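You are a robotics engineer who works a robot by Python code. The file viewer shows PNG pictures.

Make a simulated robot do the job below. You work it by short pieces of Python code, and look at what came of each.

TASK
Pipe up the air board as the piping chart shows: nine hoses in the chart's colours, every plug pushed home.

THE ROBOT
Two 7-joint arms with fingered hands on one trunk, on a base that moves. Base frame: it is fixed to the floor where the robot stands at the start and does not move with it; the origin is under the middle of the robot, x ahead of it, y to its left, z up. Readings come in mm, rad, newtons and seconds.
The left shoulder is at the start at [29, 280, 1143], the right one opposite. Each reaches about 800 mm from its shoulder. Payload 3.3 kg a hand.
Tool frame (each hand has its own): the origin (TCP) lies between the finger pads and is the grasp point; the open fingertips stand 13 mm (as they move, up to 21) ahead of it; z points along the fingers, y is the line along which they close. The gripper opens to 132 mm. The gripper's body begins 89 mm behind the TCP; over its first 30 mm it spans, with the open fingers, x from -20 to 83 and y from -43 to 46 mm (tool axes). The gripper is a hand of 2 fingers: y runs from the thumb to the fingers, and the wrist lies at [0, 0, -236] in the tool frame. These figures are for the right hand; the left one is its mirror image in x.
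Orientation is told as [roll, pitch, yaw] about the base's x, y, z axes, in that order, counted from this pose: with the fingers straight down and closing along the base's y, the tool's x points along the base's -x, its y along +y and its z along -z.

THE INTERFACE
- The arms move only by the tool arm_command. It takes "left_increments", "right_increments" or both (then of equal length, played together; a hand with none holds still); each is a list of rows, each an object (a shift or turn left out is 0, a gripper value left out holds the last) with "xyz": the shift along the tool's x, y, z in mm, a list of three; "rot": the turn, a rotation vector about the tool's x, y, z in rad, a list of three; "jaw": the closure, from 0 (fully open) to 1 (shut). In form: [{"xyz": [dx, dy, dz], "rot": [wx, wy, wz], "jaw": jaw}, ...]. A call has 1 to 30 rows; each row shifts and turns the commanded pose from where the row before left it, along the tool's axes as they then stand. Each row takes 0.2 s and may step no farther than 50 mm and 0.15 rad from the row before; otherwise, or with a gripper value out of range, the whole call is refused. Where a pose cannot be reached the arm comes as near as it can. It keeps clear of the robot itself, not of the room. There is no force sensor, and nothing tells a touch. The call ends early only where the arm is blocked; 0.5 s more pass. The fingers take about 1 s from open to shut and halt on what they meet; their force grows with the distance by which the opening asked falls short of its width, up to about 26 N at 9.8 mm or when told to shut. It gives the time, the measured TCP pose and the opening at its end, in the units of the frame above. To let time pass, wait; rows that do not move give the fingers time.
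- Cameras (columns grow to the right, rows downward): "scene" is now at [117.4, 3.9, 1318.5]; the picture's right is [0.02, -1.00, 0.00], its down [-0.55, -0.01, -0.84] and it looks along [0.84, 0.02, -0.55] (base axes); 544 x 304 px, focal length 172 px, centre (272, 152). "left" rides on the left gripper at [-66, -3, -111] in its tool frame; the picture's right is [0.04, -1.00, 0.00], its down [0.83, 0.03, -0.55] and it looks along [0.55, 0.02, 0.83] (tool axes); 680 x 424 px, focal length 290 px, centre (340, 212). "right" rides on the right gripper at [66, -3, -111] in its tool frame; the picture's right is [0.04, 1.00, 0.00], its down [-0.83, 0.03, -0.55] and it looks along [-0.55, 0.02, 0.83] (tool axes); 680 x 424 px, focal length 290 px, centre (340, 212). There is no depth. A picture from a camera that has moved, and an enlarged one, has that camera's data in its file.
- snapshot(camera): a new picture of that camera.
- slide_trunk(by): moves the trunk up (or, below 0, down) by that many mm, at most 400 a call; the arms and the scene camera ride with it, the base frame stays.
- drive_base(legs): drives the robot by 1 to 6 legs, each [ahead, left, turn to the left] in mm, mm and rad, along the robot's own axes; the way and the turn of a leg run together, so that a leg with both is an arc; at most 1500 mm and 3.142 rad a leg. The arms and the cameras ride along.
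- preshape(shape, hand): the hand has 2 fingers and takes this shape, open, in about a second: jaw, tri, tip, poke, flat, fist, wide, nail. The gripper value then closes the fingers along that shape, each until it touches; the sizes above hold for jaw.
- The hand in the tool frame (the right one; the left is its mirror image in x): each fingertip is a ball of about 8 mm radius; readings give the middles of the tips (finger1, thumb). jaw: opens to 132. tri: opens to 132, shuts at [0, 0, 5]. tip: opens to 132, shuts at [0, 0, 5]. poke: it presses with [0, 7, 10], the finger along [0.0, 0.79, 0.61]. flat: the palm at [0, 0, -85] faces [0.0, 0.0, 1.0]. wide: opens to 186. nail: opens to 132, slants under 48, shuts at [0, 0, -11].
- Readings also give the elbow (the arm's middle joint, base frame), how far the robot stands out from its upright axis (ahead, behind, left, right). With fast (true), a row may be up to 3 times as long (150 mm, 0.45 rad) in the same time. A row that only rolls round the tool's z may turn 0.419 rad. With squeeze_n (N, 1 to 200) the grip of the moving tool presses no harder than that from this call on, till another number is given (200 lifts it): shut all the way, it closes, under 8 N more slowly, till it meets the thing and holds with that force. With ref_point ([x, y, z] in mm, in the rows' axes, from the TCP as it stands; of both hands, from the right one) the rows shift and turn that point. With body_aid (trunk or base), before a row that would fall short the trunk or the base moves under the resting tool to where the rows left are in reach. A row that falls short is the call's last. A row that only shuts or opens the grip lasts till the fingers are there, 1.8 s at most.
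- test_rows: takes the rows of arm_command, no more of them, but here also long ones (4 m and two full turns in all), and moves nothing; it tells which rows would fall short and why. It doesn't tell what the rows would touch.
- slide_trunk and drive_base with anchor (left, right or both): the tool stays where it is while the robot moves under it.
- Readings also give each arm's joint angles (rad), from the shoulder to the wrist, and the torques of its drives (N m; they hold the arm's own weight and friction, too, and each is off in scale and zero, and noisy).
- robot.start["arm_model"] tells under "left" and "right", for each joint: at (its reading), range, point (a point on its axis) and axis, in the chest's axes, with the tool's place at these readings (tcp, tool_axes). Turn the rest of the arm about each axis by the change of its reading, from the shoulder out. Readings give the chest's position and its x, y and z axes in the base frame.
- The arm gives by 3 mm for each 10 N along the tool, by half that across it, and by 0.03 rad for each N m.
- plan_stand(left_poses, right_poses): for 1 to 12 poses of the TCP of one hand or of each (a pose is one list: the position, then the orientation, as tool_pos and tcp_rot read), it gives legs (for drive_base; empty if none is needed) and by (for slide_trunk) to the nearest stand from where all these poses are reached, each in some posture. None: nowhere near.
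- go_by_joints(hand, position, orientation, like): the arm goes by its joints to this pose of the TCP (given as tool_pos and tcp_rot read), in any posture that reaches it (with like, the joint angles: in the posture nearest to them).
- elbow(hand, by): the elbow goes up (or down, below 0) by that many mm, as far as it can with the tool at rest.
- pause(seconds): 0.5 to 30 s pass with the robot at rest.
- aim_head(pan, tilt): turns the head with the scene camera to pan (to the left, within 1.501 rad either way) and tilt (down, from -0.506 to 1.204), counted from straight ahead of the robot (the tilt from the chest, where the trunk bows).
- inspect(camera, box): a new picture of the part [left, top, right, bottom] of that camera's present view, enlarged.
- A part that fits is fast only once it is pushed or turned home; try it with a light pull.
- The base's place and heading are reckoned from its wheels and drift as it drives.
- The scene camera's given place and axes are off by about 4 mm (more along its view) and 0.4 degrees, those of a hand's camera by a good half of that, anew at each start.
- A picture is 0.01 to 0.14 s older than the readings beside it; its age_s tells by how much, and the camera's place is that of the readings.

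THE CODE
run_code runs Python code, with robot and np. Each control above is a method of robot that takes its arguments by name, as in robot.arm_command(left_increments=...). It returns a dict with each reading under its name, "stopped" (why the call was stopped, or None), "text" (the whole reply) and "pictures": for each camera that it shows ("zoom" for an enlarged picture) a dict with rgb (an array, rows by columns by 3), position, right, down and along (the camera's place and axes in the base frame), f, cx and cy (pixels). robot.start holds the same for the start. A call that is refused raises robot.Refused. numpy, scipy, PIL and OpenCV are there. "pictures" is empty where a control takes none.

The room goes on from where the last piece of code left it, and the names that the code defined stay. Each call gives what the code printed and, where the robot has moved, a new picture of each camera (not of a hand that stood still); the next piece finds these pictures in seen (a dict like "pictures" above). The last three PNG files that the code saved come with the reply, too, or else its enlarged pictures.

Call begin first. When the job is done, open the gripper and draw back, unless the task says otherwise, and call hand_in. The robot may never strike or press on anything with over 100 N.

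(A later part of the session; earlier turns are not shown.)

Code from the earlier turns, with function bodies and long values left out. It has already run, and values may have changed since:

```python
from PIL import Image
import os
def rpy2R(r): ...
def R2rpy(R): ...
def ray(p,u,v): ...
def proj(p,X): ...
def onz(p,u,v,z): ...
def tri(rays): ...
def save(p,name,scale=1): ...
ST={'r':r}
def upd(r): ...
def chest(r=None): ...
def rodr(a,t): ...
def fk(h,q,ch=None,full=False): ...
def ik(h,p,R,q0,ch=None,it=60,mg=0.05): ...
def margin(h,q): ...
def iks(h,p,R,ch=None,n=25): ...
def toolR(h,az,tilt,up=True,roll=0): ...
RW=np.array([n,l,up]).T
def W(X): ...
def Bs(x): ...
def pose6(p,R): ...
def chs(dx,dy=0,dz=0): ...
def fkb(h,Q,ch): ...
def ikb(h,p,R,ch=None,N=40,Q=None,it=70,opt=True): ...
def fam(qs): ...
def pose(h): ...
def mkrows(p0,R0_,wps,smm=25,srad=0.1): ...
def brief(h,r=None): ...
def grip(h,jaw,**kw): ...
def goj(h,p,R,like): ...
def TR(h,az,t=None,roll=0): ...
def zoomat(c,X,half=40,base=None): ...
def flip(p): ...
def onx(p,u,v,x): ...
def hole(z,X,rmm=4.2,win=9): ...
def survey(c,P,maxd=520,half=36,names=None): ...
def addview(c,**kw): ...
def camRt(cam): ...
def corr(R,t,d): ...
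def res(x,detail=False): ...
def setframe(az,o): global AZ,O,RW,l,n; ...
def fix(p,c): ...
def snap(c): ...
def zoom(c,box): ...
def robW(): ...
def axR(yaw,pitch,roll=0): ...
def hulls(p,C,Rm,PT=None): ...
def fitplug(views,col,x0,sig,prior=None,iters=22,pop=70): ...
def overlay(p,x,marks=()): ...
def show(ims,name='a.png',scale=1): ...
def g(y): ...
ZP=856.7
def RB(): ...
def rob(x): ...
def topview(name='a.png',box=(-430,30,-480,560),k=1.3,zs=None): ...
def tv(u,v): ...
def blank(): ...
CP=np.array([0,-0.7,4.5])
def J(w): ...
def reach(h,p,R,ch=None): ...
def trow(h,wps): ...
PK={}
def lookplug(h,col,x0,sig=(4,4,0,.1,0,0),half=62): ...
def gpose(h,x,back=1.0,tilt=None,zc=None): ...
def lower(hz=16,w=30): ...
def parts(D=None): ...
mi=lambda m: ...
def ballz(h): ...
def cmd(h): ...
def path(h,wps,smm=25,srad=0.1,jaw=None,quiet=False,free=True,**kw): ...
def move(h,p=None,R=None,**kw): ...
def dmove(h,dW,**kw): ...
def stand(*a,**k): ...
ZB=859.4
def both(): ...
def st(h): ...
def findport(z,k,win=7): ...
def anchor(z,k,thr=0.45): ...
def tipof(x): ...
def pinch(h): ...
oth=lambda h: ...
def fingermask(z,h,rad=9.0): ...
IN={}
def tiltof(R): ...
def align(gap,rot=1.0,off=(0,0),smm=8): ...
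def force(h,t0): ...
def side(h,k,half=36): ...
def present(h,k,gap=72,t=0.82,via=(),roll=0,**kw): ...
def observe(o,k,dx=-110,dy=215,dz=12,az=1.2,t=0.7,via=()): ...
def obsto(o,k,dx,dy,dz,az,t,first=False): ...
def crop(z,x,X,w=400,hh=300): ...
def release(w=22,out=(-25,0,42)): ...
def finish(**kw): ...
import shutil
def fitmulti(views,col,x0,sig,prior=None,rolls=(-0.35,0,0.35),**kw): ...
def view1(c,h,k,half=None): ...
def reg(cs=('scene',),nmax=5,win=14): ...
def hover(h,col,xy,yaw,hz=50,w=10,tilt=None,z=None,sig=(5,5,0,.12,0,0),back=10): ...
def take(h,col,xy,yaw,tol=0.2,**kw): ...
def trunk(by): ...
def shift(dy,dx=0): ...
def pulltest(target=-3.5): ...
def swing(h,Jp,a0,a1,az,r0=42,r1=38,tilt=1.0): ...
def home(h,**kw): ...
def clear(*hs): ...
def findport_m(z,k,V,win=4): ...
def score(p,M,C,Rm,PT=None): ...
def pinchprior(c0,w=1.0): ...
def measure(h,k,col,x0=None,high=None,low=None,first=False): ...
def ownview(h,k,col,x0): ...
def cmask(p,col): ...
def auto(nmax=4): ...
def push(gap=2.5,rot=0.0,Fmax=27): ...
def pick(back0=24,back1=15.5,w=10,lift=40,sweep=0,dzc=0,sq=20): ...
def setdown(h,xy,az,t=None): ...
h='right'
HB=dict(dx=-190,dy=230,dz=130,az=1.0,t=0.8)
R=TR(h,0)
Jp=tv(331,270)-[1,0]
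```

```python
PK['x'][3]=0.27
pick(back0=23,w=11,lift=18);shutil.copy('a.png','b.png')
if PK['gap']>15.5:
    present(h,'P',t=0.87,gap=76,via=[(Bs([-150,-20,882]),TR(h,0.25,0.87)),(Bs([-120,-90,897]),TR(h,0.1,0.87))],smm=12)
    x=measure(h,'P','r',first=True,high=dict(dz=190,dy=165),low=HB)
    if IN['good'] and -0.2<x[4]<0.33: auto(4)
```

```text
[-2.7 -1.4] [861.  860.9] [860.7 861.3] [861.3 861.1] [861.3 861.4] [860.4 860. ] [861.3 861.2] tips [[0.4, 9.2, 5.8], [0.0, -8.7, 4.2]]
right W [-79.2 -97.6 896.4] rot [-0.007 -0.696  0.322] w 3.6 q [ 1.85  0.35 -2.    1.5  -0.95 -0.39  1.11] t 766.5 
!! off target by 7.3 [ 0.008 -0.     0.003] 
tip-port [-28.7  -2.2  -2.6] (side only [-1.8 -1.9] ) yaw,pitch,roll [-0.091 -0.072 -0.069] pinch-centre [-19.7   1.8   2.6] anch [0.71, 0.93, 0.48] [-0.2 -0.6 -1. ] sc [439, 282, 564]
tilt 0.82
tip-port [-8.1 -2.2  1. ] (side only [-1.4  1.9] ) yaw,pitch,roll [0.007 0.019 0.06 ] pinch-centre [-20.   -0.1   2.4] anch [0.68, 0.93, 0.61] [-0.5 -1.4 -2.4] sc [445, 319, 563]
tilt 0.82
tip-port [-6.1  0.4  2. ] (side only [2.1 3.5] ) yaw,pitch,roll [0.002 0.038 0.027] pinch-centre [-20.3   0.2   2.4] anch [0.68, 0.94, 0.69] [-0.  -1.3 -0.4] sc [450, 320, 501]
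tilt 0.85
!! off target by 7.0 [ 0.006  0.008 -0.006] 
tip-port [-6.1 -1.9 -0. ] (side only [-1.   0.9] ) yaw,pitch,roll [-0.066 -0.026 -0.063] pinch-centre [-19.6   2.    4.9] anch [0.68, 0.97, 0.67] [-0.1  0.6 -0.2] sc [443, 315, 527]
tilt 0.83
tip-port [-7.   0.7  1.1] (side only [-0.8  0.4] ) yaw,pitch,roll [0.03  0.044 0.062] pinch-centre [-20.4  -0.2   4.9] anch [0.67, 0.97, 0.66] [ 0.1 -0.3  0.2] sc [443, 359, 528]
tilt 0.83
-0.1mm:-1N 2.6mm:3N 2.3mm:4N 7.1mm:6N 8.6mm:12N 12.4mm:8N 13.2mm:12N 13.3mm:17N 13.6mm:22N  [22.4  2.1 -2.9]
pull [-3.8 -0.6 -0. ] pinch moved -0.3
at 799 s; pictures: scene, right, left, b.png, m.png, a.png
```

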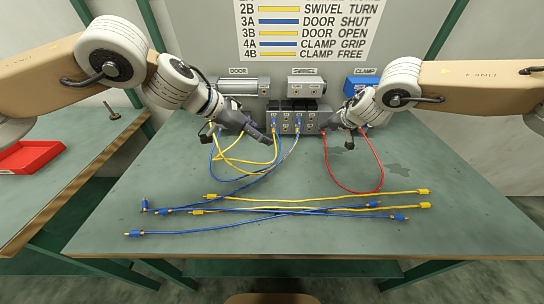

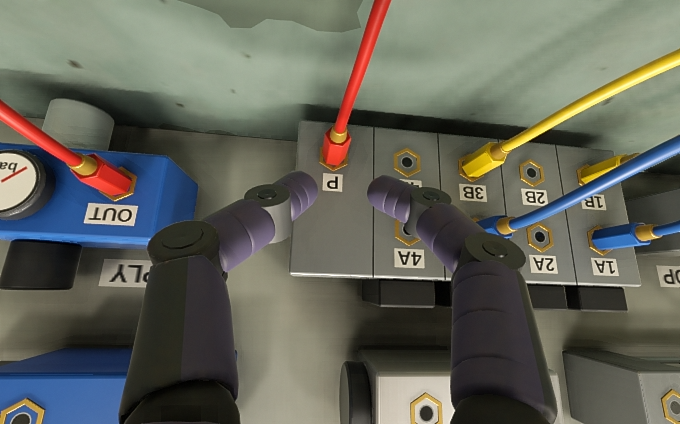

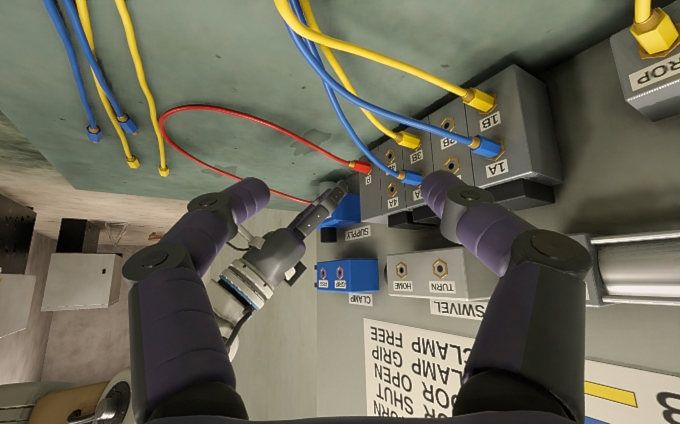

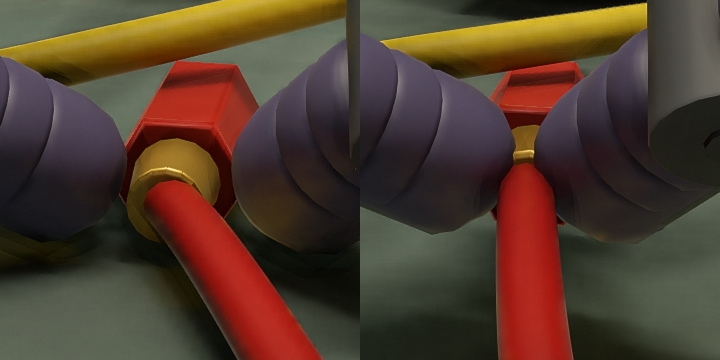

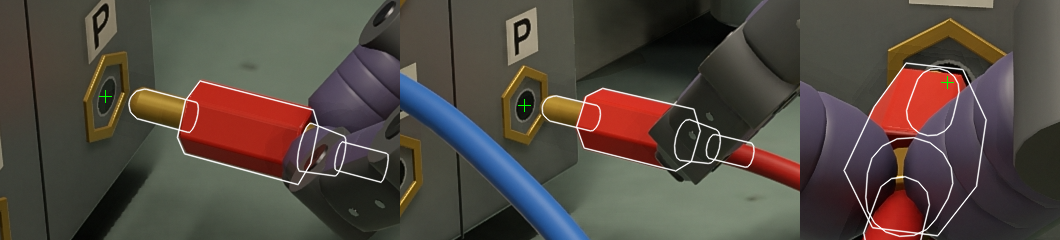

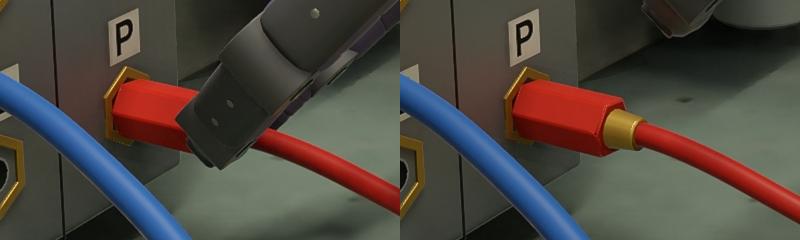

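```python
clear();stand(510,x=-715)
x=hover(h,'b',(-317,461),1.2,sig=(6,6,0,.1,0,0),hz=55)
x,z=lookplug(h,'b',[-317,461,ZP,0.6,0,0],(5,5,0,.2,0,0),75);Jp=(x[:3]-21*(RW.T@axR(x[3],0)[:,0]))[:2];print(Jp);show([overlay(z,x)],scale=0.7)
```

```text
stand [-706.127  514.604   -0.001] None
reg 5 [-0.463 10.547  0.002] max res 0.4 robot [-704.702  505.401   -0.003]
(0.45, array([ 1.61,  0.63, -1.84,  2.06, -0.58, -0.24,  0.07]))
right W [-321.7  449.6  918.4] rot [ 0.005 -0.747  1.516] w 10.1 q [ 1.87  0.66 -1.92  2.16 -0.58 -0.14  0.24] t 811.6 
plug [-319.126  457.528  856.7      0.579    0.       0.   ] [410]
plug [-319.128  457.564  856.7      0.581    0.       0.   ] [409]
[-336.685  446.042]
at 812 s; pictures: scene, right, left, a.png
```

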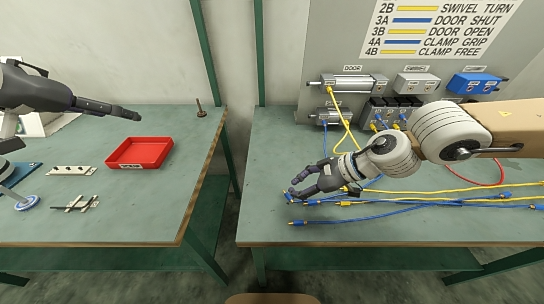

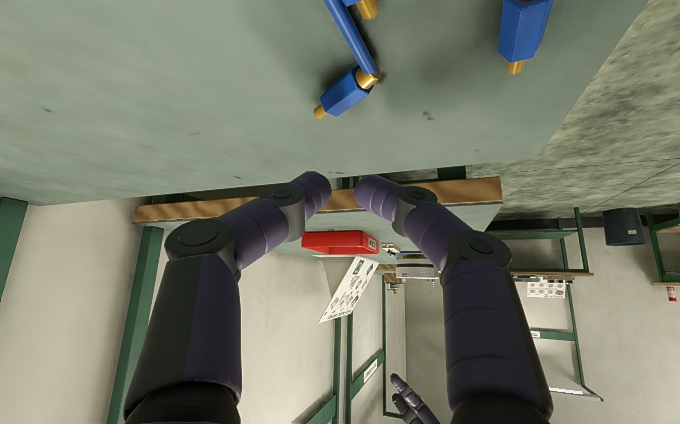

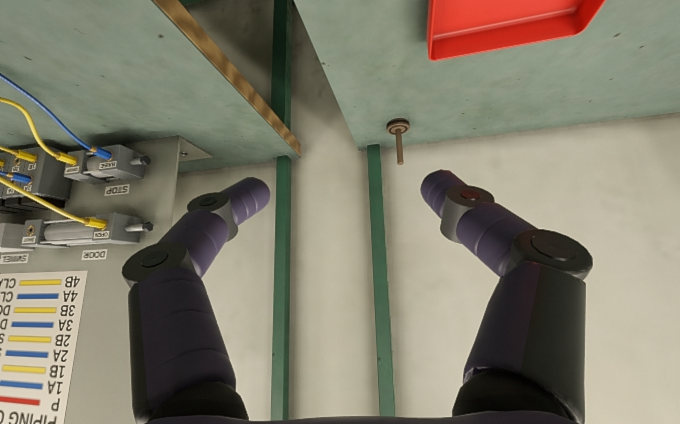

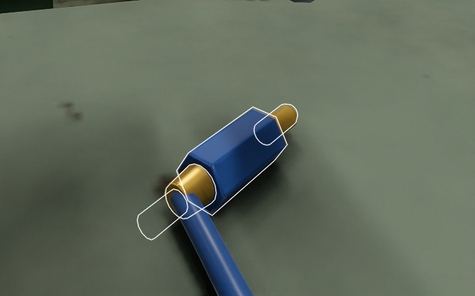

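```python
swing(h,Jp,0.02,1.0,1.4)
x=hover(h,'b',Jp+[0,23],1.55,sig=(6,6,0,.2,0,0));im=overlay(PK['z'],x)[20:400,170:510]
if abs(x[3]-1.6)<0.3:
    pick(back0=23,w=11);show([im,np.array(Image.open('a.png'))],scale=0.75)
```

```text
(0.69, array([ 1.75,  0.5 , -1.87,  1.82, -0.74,  0.11, -0.05])) (0.64, array([ 1.75,  0.42, -1.86,  1.87, -0.74,  0.03,  0.05]))
[863.1 861.8]
(0.61, array([ 1.61,  0.6 , -1.84,  1.91, -0.59,  0.11, -0.25]))
right W [-337.7  456.   908.9] rot [-0.008 -0.752  1.875] w 9.1 q [ 1.87  0.64 -1.96  2.01 -0.52  0.2  -0.1 ] t 818.4 
plug [-342.159  466.885  856.7      1.766    0.       0.   ] [367]
[-1.2 -0.3] [859.9 861.2] [861.3 861.9] [860.8 861.1] [859.3 860.5] [861.3 861.2] tips [[0.4, 12.0, 5.5], [-0.2, -5.9, 6.1]]
at 826 s; pictures: scene, right, a.png
```

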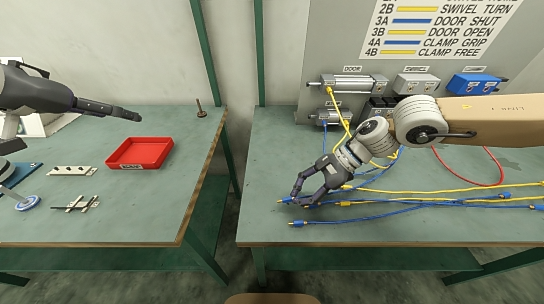

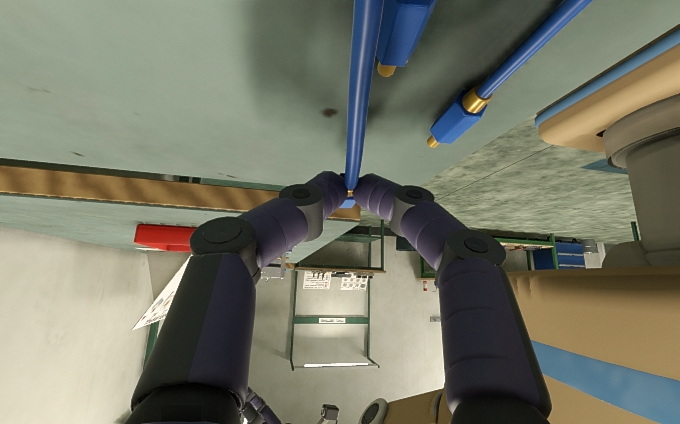

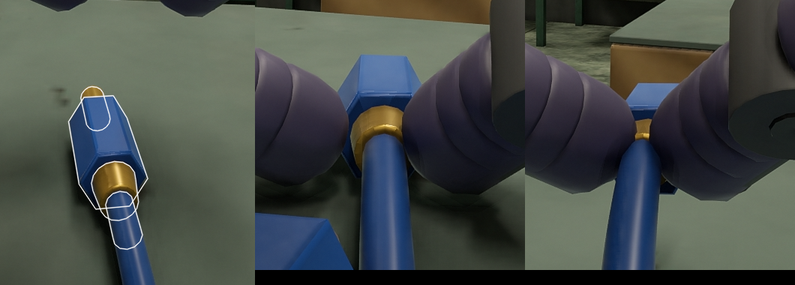

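```python
move(h,Bs([-300,370,1000]),TR(h,1.1),smm=15)
trunk(100);shift(-170,10)
move(h,Bs([-200,150,1085]),TR(h,0.4),smm=15)
stand(320,x=-676)
present(h,'SHUT',t=0.85,via=[(Bs([-120,135,1060]),TR(h,0.1))])
x=measure(h,'SHUT','b',first=True,low=dict(dz=60))
if IN['good'] and -0.22<x[4]<0.33: auto(4)
```

```text
right W [-300.5  369.3  998.9] rot [ 0.005 -0.754  1.414] w 0.0 q [ 2.1   0.92 -1.86  2.18 -0.73  0.13  0.3 ] t 827.9 
trunk [-700.  506. 1242.] [0.9518, 0.3062, -0.0181] None [array([-287.,  828., 1213.]), array([-301.,  371., 1097.])]
right W [-198.1  150.5 1085.7] rot [ 0.    -0.75   0.717] w 0.0 q [ 1.71  0.75 -1.41  2.04 -1.26 -0.38  0.83] t 834.7 
stand [-676.235  315.986   -0.006] None
reg 3 [ 1.168 -3.025  0.   ] max res 0.3 robot [-677.245  319.348   -0.007]
right W [ -73.6  131.5 1052.6] rot [ 0.003 -0.723  0.315] w 0.0 q [ 1.74  0.39 -1.64  1.44 -1.2  -0.48  0.98] t 838.0 
tip-port [-24.6   6.1   9.2] (side only [4.5 9.1] ) yaw,pitch,roll [0.053 0.223 0.269] pinch-centre [-17.8  -1.1  -1.8] anch [0.75, 0.85, 0.55] [-0.4 -0.1 -1.6] sc [386, 244, 1181]
tilt 1.01
tip-port [-7.3  0.4 -0.6] (side only [-2.  -1.2] ) yaw,pitch,roll [0.026 0.085 0.251] pinch-centre [-18.7  -1.3   4.4] anch [0.74, 0.74, 0.54] [ 0.1 -0.2  0.1] sc [375, 360, 1219]
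tilt 1.06
!! off target by 8.5 [ 0.     0.007 -0.005] 
!! off target by 8.9 [-0.003 -0.01   0.006] 
tip-port [-11.    0.5   1.4] (side only [-0.   1.3] ) yaw,pitch,roll [0.007 0.045 0.253] pinch-centre [-18.8  -0.6   3. ] anch [0.74, 1.11, 0.51] [-0.4  0.5 -0.9] sc [364, 367, 1289]
tilt 1.1
tip-port [-5.   0.7  0. ] (side only [-0.7 -0.4] ) yaw,pitch,roll [0.009 0.023 0.274] pinch-centre [-19.   -1.3   3.2] anch [0.76, 0.79, 0.5] [-0.5 -0.8 -1. ] sc [336, 350, 1311]
tilt 1.1
-0.3mm:-0N 2.5mm:0N 7.4mm:3N 8.8mm:6N 12.4mm:10N 14.5mm:9N 14.8mm:12N 14.6mm:17N 15.1mm:22N  [22.3 -2.3 -0.9]
pull [-3.6 -0.8  2. ] pinch moved -1.2
at 868 s; pictures: scene, right, left, m.png, a.png
```

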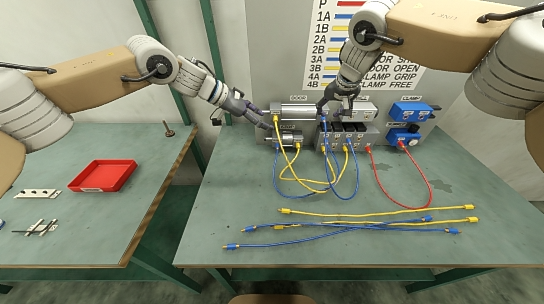

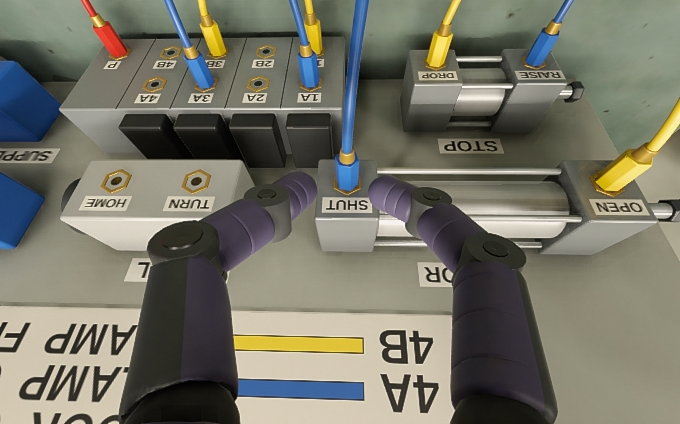

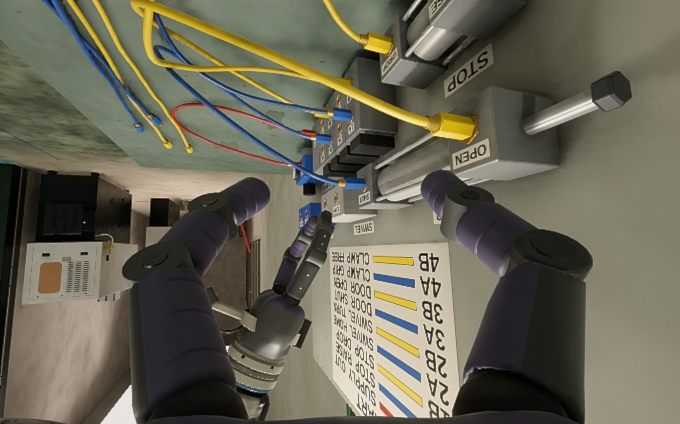

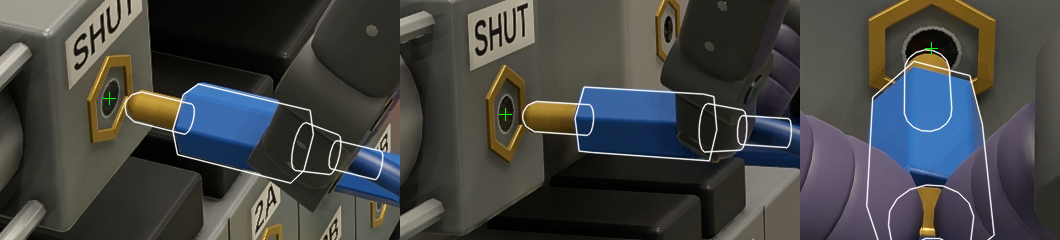

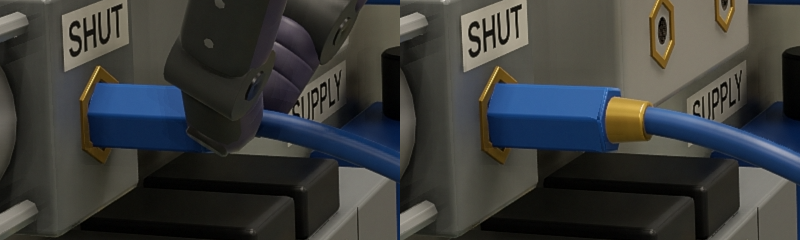

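```python
def park():
    for k_ in ('right','left'):
        p=W(cmd(k_)[0]);move(k_,Bs([min(p[0]-40,-190),p[1],max(p[2]+50,1130)]),smm=30,quiet=True);home(k_,quiet=True)
    dz=1143-ST['r']['chest position'][2]
    if abs(dz)>25: trunk(dz)
park();stand(0,x=-692);topview(box=(-450,30,-430,500),k=1.3);
```

```text
trunk [-666.  319. 1143.] [0.9504, 0.3079, -0.0441] None [array([-254.,  636., 1116.]), array([-262.,   -4., 1110.])]
stand [-693.863    2.182   -0.012] None
reg 5 [-0.014 -6.946 -0.   ] max res 0.2 robot [-693.85     9.089   -0.012]
at 881 s; pictures: scene, right, left, a.png
```

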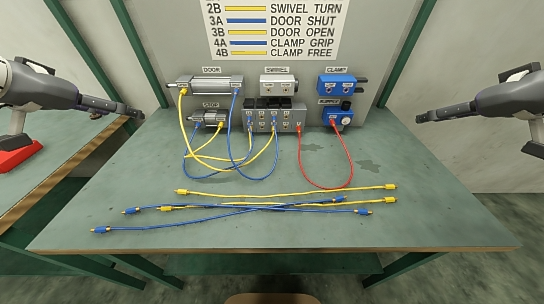

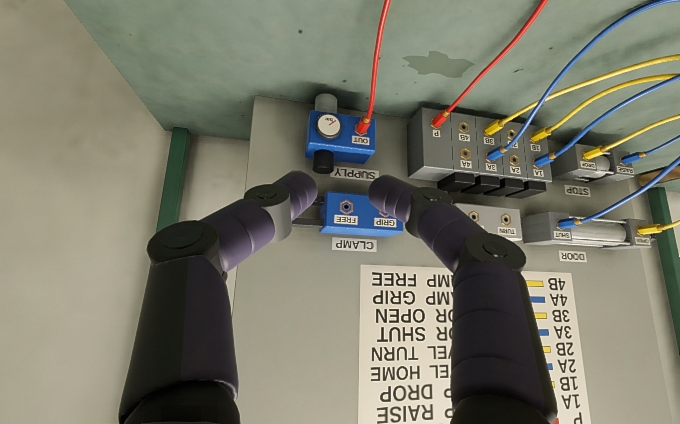

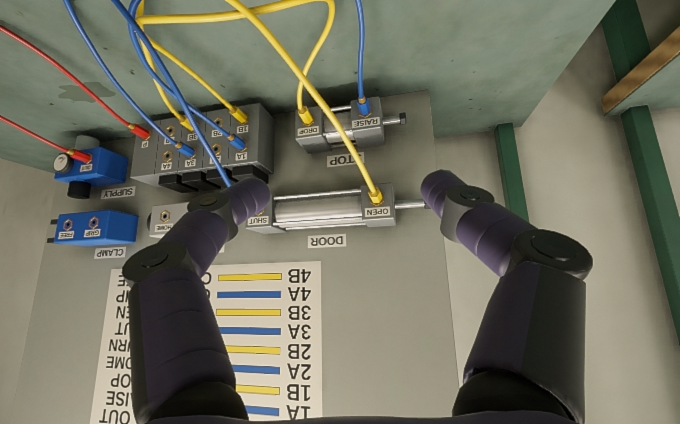

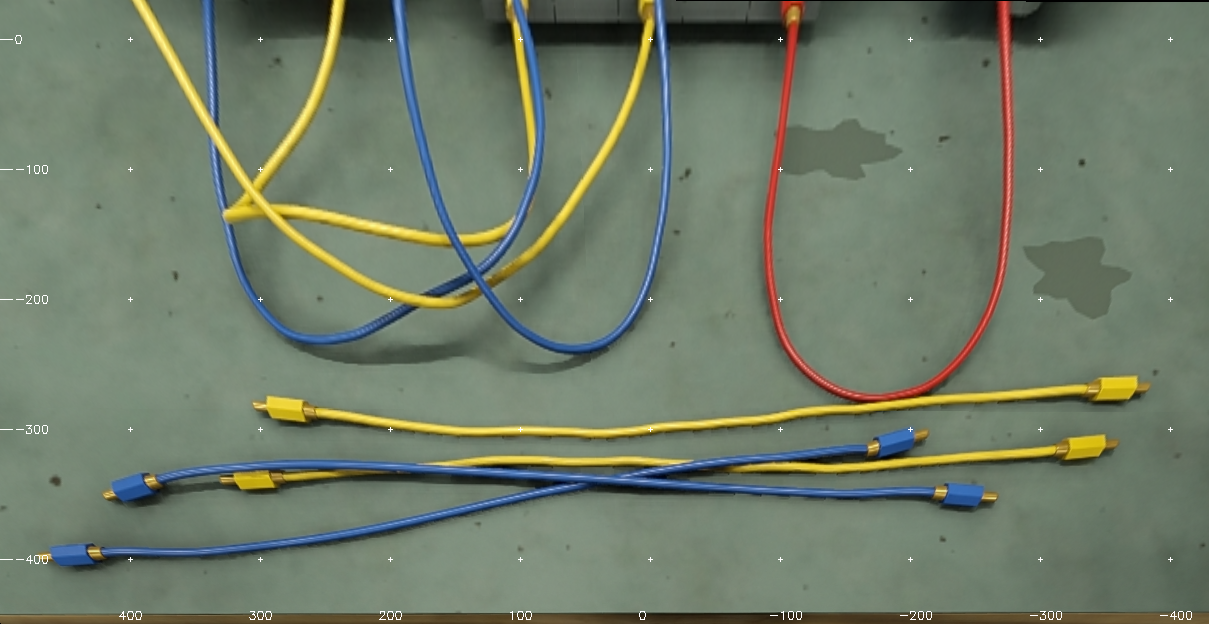

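```python
h='left';Y2R=tv(1114,389)-[1,-2]
stand(-460,x=-695)
if take(h,'y',Y2R,-1.5) and PK['gap']>15.5:
    shutil.copy('a.png','b.png');os.remove('a.png')
    path(h,[(Bs([-200,-270,965]),TR(h,-0.8))],smm=15,srad=0.08)
    stand(-240,x=-678)
    present(h,'B4',t=0.87,via=[(Bs([-125,-52,940]),TR(h,-0.15))])
    x=measure(h,'B4','y',first=True,low=dict(dz=95,dx=-130,az=1.1,t=0.75))
    if IN['good'] and -0.2<x[4]<0.33: auto(4)
```

```text
stand [-696.022 -484.583   -0.02 ] None
reg 5 [  4.091 -12.052   0.   ] max res 0.2 robot [-700.208 -472.389   -0.02 ]
(0.75, array([ 1.61,  0.79, -1.81,  1.74, -0.66,  0.32, -0.43]))
left W [-273.5 -342.3  908.3] rot [0.001 0.747 1.956] w 9.9 q [ 1.73  0.84 -1.8   1.82 -0.72  0.37 -0.36] t 887.3 
plug [-270.813 -352.377  856.7     -1.533    0.       0.   ] [325]
[ 0.6 -0.2] [859.2 859.9] [859.4 859.7] [859.4 859. ] tips [[0.1, 8.2, 5.2], [-0.9, -7.7, 4.9]]
left W [-197.7 -270.2  965.6] rot [-0.007  0.747  2.657] w 0.5 q [ 1.84  0.98 -1.7   1.96 -0.85 -0.04  0.24] t 896.6 
stand [-677.862 -227.974   -0.003] None
reg 5 [-1.326  6.458 -0.002] max res 0.3 robot [-676.161 -235.511   -0.001]
left W [-72.6 -50.4 894.9] rot [-0.007  0.701 -2.83 ] w 0.4 q [ 1.72  0.39 -1.79  1.48 -1.05 -0.51  1.02] t 902.0 
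tip-port [-21.2   4.1  -1.4] (side only [ 3.2 -0.7] ) yaw,pitch,roll [ 0.127 -0.021 -0.1  ] pinch-centre [-20.9  -2.7   0.6] anch [0.74, 0.84, 0.51] [-0.4  0.4 -1.6] sc [393, 311, 515]
tilt 0.86
tip-port [-10.2   1.   -0.3] (side only [-1.3  1.4] ) yaw,pitch,roll [ 0.064 -0.032 -0.039] pinch-centre [-21.1  -1.9   0.4] anch [0.73, 0.8, 0.58] [-0.6 -1.7 -1.8] sc [398, 314, 503]
tilt 0.83
tip-port [-6.4 -0.2  1.8] (side only [-1.1  2.6] ) yaw,pitch,roll [-0.027  0.025 -0.054] pinch-centre [-22.6   0.8   1.7] anch [0.72, 0.83, 0.66] [-0.3 -1.4 -0.7] sc [398, 320, 485]
tilt 0.83
-0.8mm:1N 1.9mm:2N 6.6mm:7N 8.7mm:8N 9.2mm:13N 11.7mm:17N 14.4mm:15N 14.5mm:19N 14.6mm:21N  [21.1 -2.  -0.7]
pull [-3.9  1.3  2. ] pinch moved -0.5
at 927 s; pictures: scene, right, left, b.png, m.png, a.png
```

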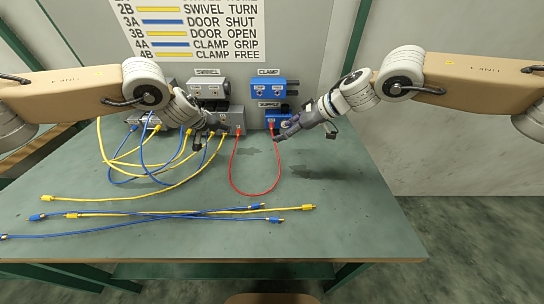

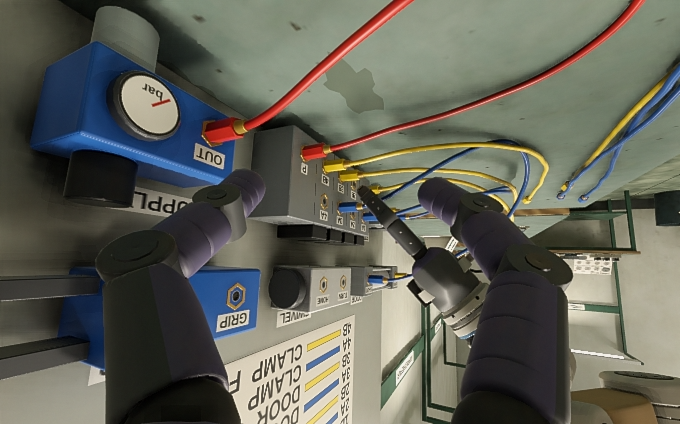

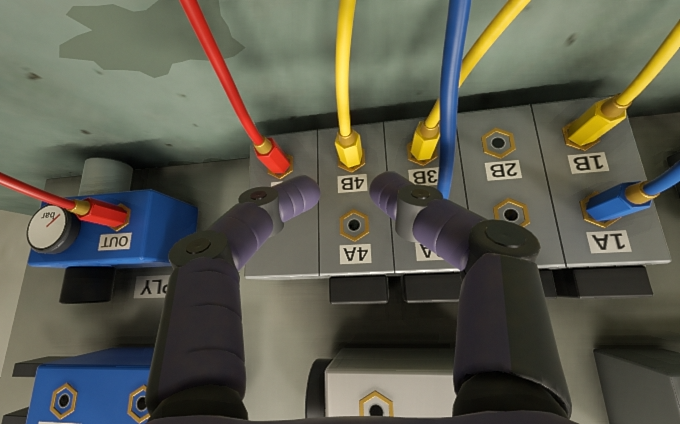

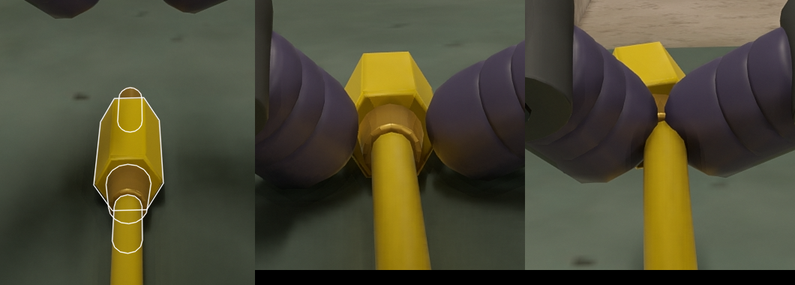

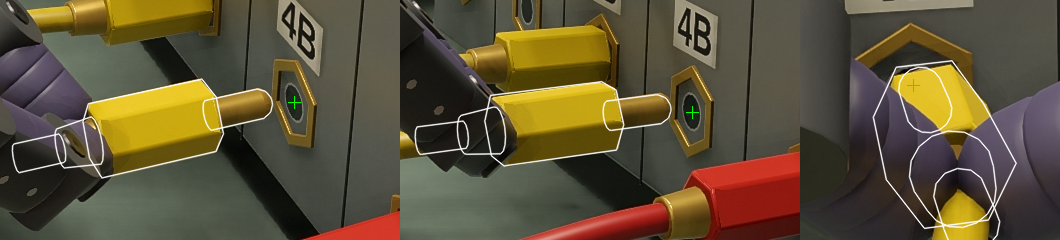

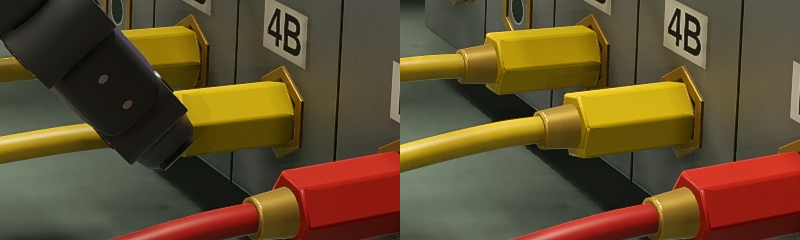

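```python
park();stand(440,x=-710);topview(box=(-450,30,-150,560),k=1.2);
```

```text
stand [-709.046  440.064    0.002] None
reg 5 [-2.241 17.644  0.003] max res 0.3 robot [-705.458  424.665   -0.001]
at 940 s; pictures: scene, right, left, a.png
```

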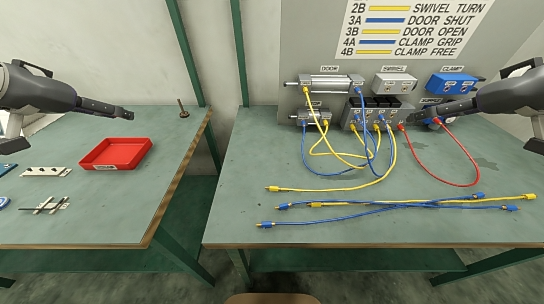

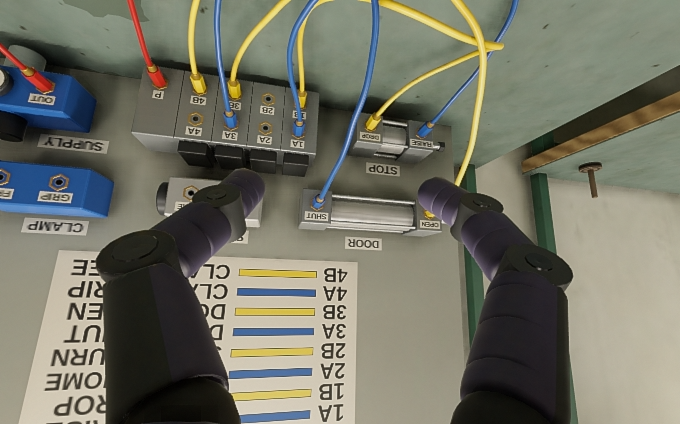

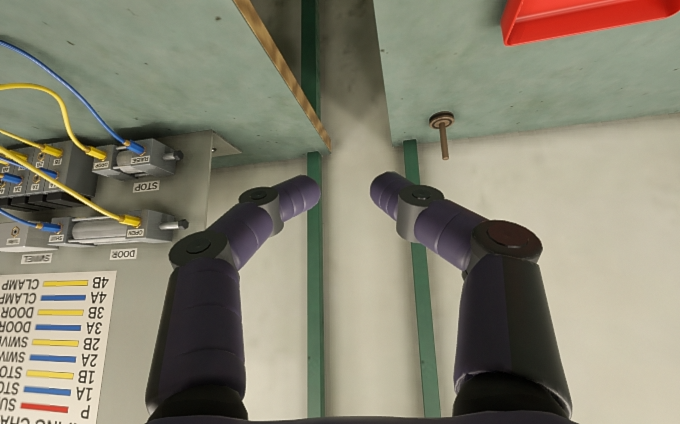

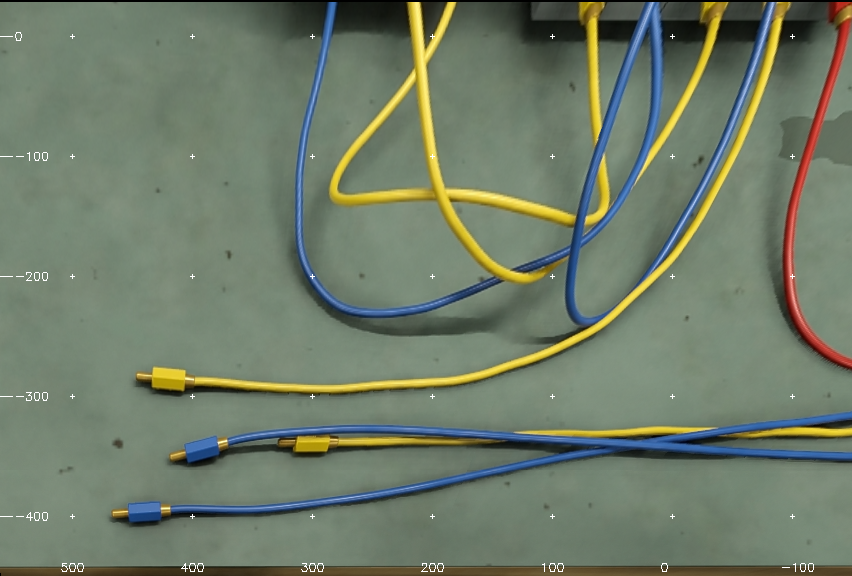

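```python
h='right'
if take(h,'y',tv(168,379),1.53) and PK['gap']>15.5:
    shutil.copy('a.png','b.png');os.remove('a.png')
    move(h,Bs([-320,300,990]),TR(h,1.2),smm=15,quiet=True)
    trunk(100);shift(-200)
    p=W(cmd(h)[0]);move(h,Bs([-310,p[1]-30,1150]),TR(h,0.6),smm=12,quiet=True)
    shift(-285);p=W(cmd(h)[0]);move(h,Bs([-215,-240,1110]),TR(h,0.25),smm=12)
    stand(-60,x=-676)
    present(h,'FREE',t=0.85,via=[(Bs([-120,-250,1060]),TR(h,0.05))])
    x=measure(h,'FREE','y',first=True,low=dict(dz=45))
    if IN['good'] and -0.22<x[4]<0.33: auto(5)
```

```text
(0.72, array([ 1.62,  0.43, -1.84,  1.64, -0.58,  0.21, -0.24]))
right W [-287.9  406.4  905.5] rot [-0.004 -0.751  1.848] w 11.7 q [ 1.8   0.48 -1.91  1.76 -0.55  0.26 -0.12] t 943.8 
plug [-288.516  417.675  856.7      1.489    0.       0.   ] [301]
[ 0.1 -0.2] [859.8 861.1] [860.5 861. ] [860.6 861.2] [860.  860.6] [860.7 860.5] tips [[-0.6, 8.3, 5.1], [0.0, -9.9, 5.1]]
trunk [-698.  422. 1241.] [0.9509, 0.3089, -0.018] None [array([-284.,  741., 1212.]), array([-319.,  300., 1090.])]
right W [-212.5 -237.1 1110.4] rot [-0.003 -0.75   0.57 ] w 3.8 q [ 2.07  0.58 -1.74  2.07 -1.22 -0.32  1.23] t 966.5 
stand [-672.975  -62.885   -0.006] None
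reg 5 [-1.123 -9.977 -0.   ] max res 0.2 robot [-671.845  -52.993   -0.006]
right W [ -75.2 -249.6 1052. ] rot [-0.001 -0.719  0.326] w 2.6 q [ 1.87  0.4  -1.83  1.51 -1.1  -0.37  1.06] t 970.5 
tip-port [-25.7  -0.7  -8.5] (side only [-0.7 -8.6] ) yaw,pitch,roll [ 0.006 -0.148 -0.282] pinch-centre [-18.9   0.6   7.3] anch [0.88, 1.18, 0.42] [-0.3 -0.  -1.2] sc [363, 327, 41]
tilt 0.75
tip-port [-9.4  1.3 -0.4] (side only [2.4 0.6] ) yaw,pitch,roll [ 0.031 -0.051 -0.356] pinch-centre [-20.8  -0.7   6.4] anch [0.89, 1.19, 0.81] [ 0.  -0.8  0. ] sc [352, 311, 77]
tilt 0.75
0.2mm:2N 1.9mm:2N 7.2mm:6N 9.2mm:8N 11.4mm:10N 11.7mm:14N 16.1mm:10N 16.4mm:16N 16.6mm:20N  [19.7  1.6 -1.5]
pull [-2.4  0.4 -1.3] pinch moved -9.6
at 995 s; pictures: scene, right, left, b.png, m.png, a.png
```

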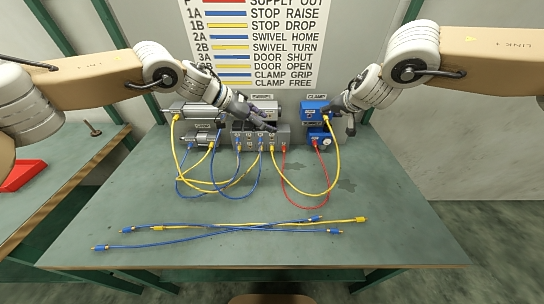

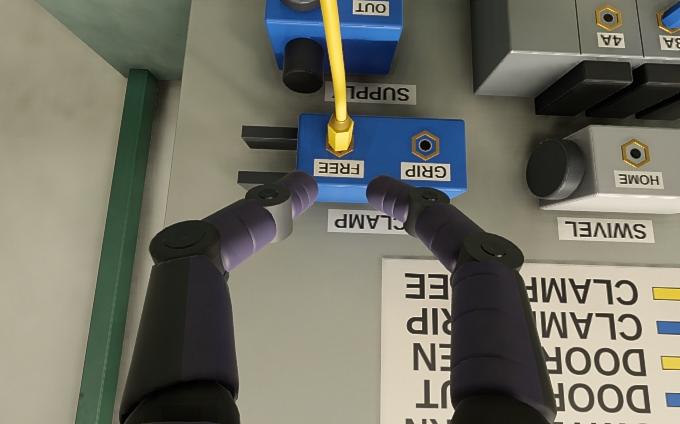

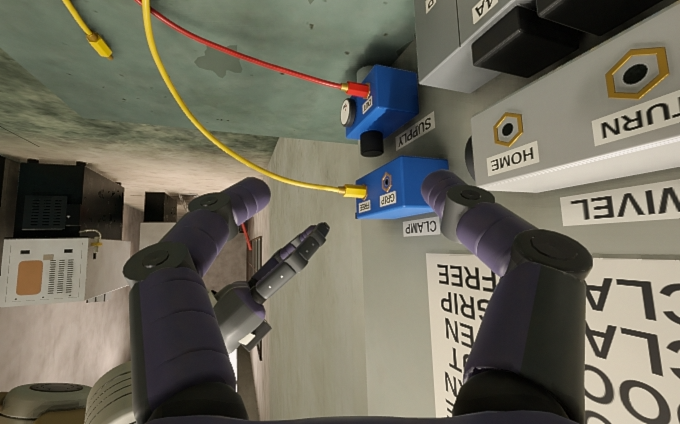

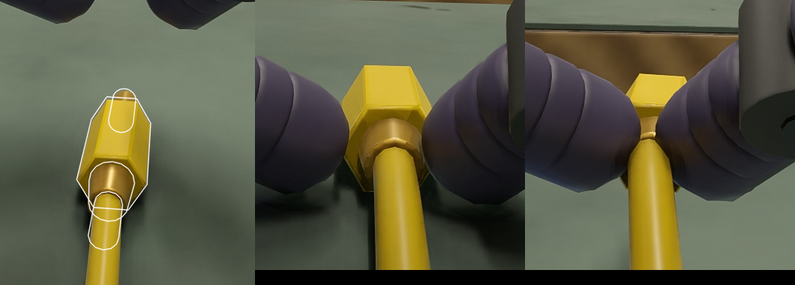

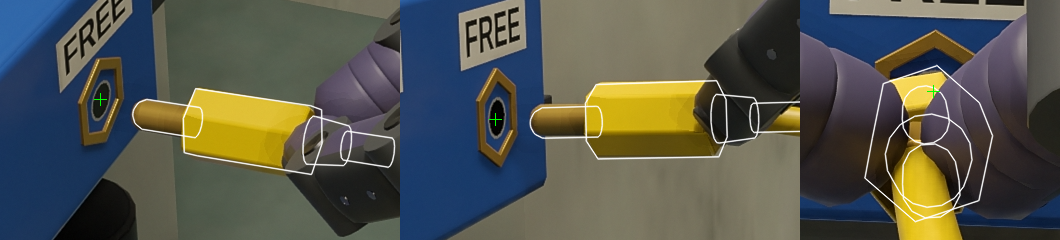

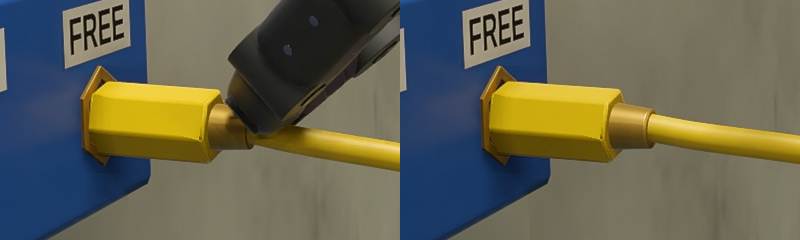

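```python
h='left'
park();stand(-340,x=-715)
if take(h,'b',(-351,-238),-1.6) and PK['gap']>15.5:
    shutil.copy('a.png','b.png');os.remove('a.png')
    path(h,[(Bs([-310,-170,980]),TR(h,-1.0)),(Bs([-230,-110,1000]),TR(h,-0.5))],smm=15,srad=0.08)
    stand(-240,x=-678)
    present(h,'A4',t=0.85,via=[(Bs([-120,-50,965]),TR(h,-0.1))])
    x=measure(h,'A4','b',first=True,high=dict(dz=195,dy=150),low=dict(dz=150,dx=-190,dy=230,az=1.0,t=0.8))
```

```text
trunk [-663.  -50. 1142.] [0.9503, 0.3081, -0.0447] None [array([-252.,  264., 1110.]), array([-256., -375., 1113.])]
stand [-717.194 -338.011   -0.011] None
reg 5 [-0.113 -6.21   0.001] max res 0.3 robot [-717.433 -331.041   -0.012]
(0.58, array([ 1.6 ,  0.8 , -1.8 ,  1.93, -0.67,  0.24, -0.41]))
left W [-353.1 -223.3  908. ] rot [0.    0.752 1.861] w 10.2 q [ 1.76  0.86 -1.8   2.02 -0.71  0.32 -0.31] t 1009.5 
plug [-351.04  -238.824  856.7     -1.649    0.       0.   ] [344]
[ 0.  -0.8] [860.6 860.3] [860.4 861.2] [860.4 860.2] [860.7 862. ] tips [[0.1, 8.6, 6.2], [-0.1, -7.5, 5.1]]
left W [-229.5 -109.2 1001. ] rot [0.005 0.754 2.966] w 0.0 q [ 1.98  0.96 -1.69  2.12 -1.03 -0.2   0.68] t 1021.1 
stand [-681.608 -235.463   -0.004] None
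reg 5 [-0.079  1.454  0.   ] max res 0.3 robot [-681.623 -236.648   -0.005]
left W [-75.8 -50.5 944.1] rot [-0.002  0.718 -2.827] w 0.0 q [ 1.83  0.4  -1.77  1.5  -1.13 -0.43  1.05] t 1025.0 
!! off target by 23.2 [-0.002  0.001 -0.   ] 
tip-port [-22.7   4.6  -0.4] (side only [ 5.6 -0.4] ) yaw,pitch,roll [ 0.166 -0.035 -0.066] pinch-centre [-21.7  -4.4   1.2] anch [1.05, 0.76, 0.56] [-0.1 -1.4 -0.5] sc [383, 288, 586]
at 1030 s; pictures: scene, right, left, b.png, m.png
```

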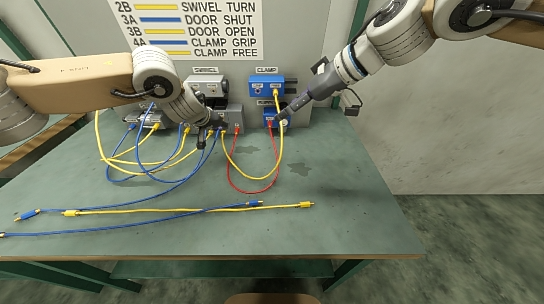

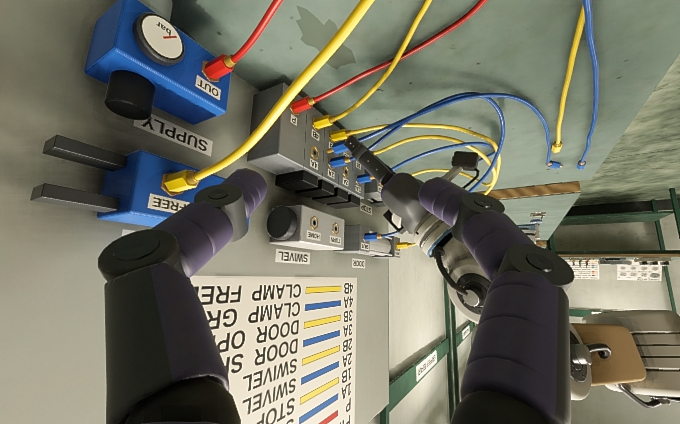

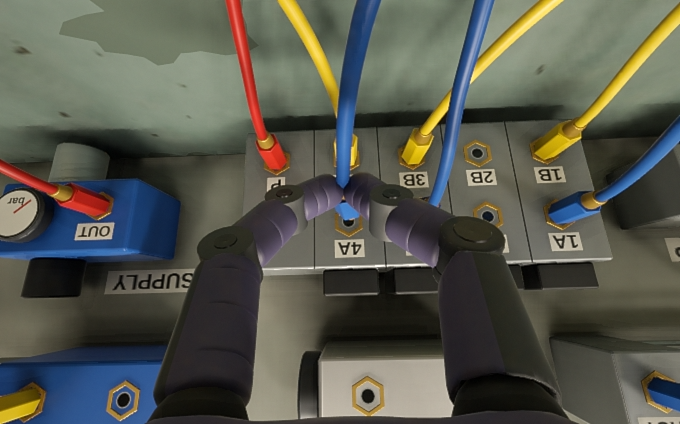

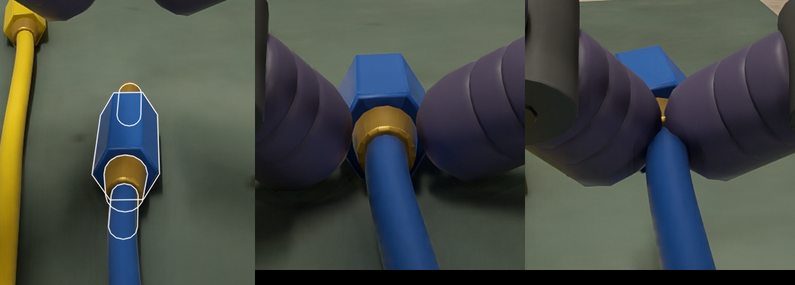

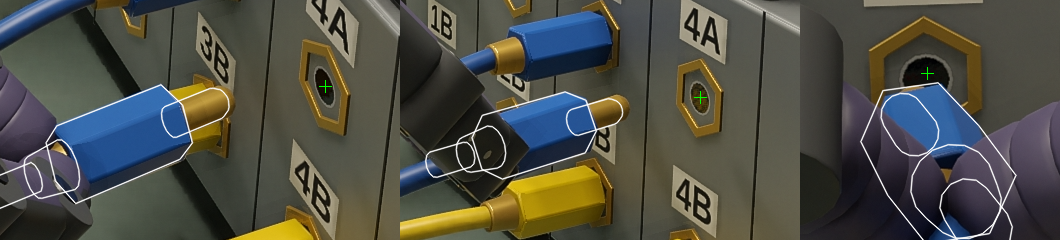

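```python
IN['hl']=(dict(dz=180,dy=170),dict(dz=140,dx=-190,dy=230,az=1.0,t=0.8));auto(5)
```

```text
tilt 0.83
tip-port [-8.8 -0.8  0.9] (side only [-1.2  1.3] ) yaw,pitch,roll [-0.049  0.08  -0.2  ] pinch-centre [-20.8   0.9   0.6] anch [0.79, 0.87, 0.59] [-0.5 -0.5 -2.2] sc [440, 372, 602]
tilt 0.88
tip-port [-8.6  2.2 -1.5] (side only [ 1.3 -0.6] ) yaw,pitch,roll [ 0.092 -0.055 -0.183] pinch-centre [-20.9  -2.5   4.6] anch [0.85, 0.87, 0.63] [-0.1 -2.6  0.4] sc [400, 325, 569]
tilt 0.84
tip-port [-9.8  0.   0.9] (side only [-0.5  1.3] ) yaw,pitch,roll [-0.042  0.034 -0.206] pinch-centre [-20.6   0.1   1.8] anch [0.83, 0.87, 0.67] [-0.4 -1.7 -0.8] sc [438, 381, 557]
tilt 0.87
tip-port [-4.8  1.   0.2] (side only [0.1 0.9] ) yaw,pitch,roll [-0.015  0.002 -0.235] pinch-centre [-21.8  -0.    1.4] anch [0.88, 0.85, 0.57] [-0.5 -1.2 -1.4] sc [437, 349, 558]
tilt 0.87
0.1mm:-1N 2.0mm:3N 5.9mm:5N 10.2mm:8N 10.3mm:10N 11.3mm:11N 12.8mm:10N 14.2mm:15N 14.4mm:20N  [20.4 -3.5 -2.7]
pull [-4.1 -0.4  0.3] pinch moved 0.0
at 1057 s; pictures: scene, right, left, m.png, a.png
```

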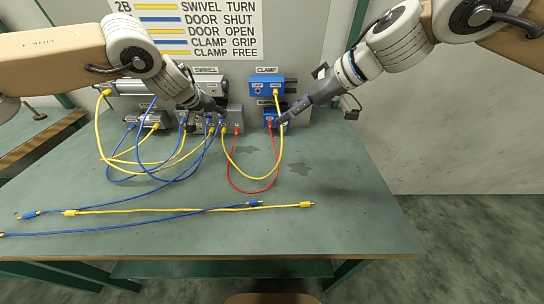

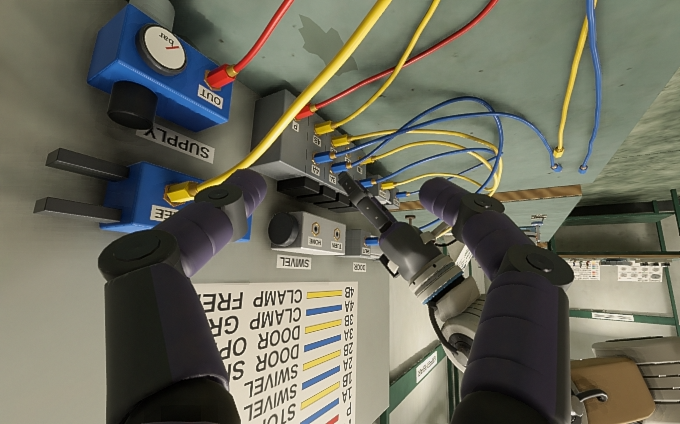

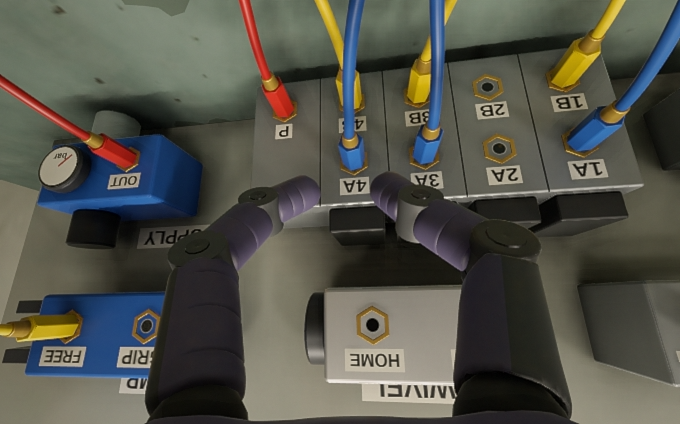

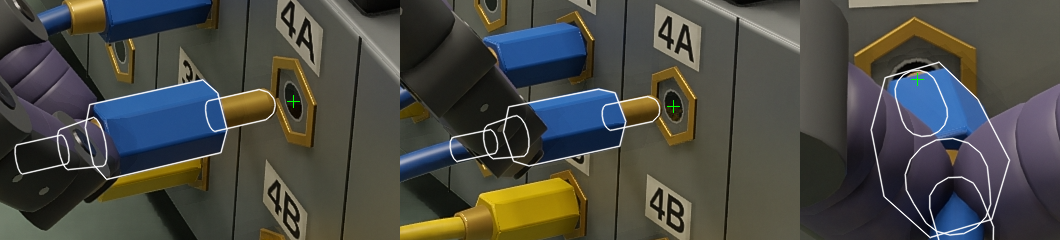

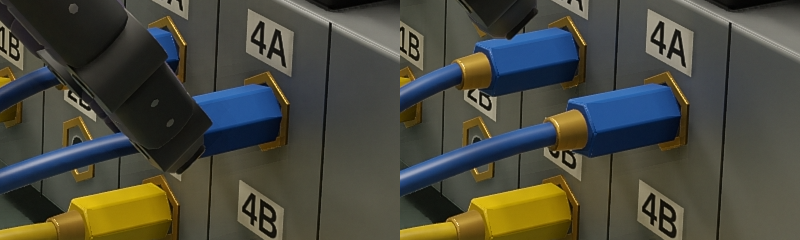

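```python
park();stand(-300,x=-725);topview(box=(-450,-170,-430,480),k=1.3);
```

```text
stand [-726.877 -307.893   -0.007] None
reg 5 [-0.435 -1.03   0.001] max res 0.3 robot [-726.82  -305.966   -0.008]
at 1066 s; pictures: scene, right, left, a.png
```

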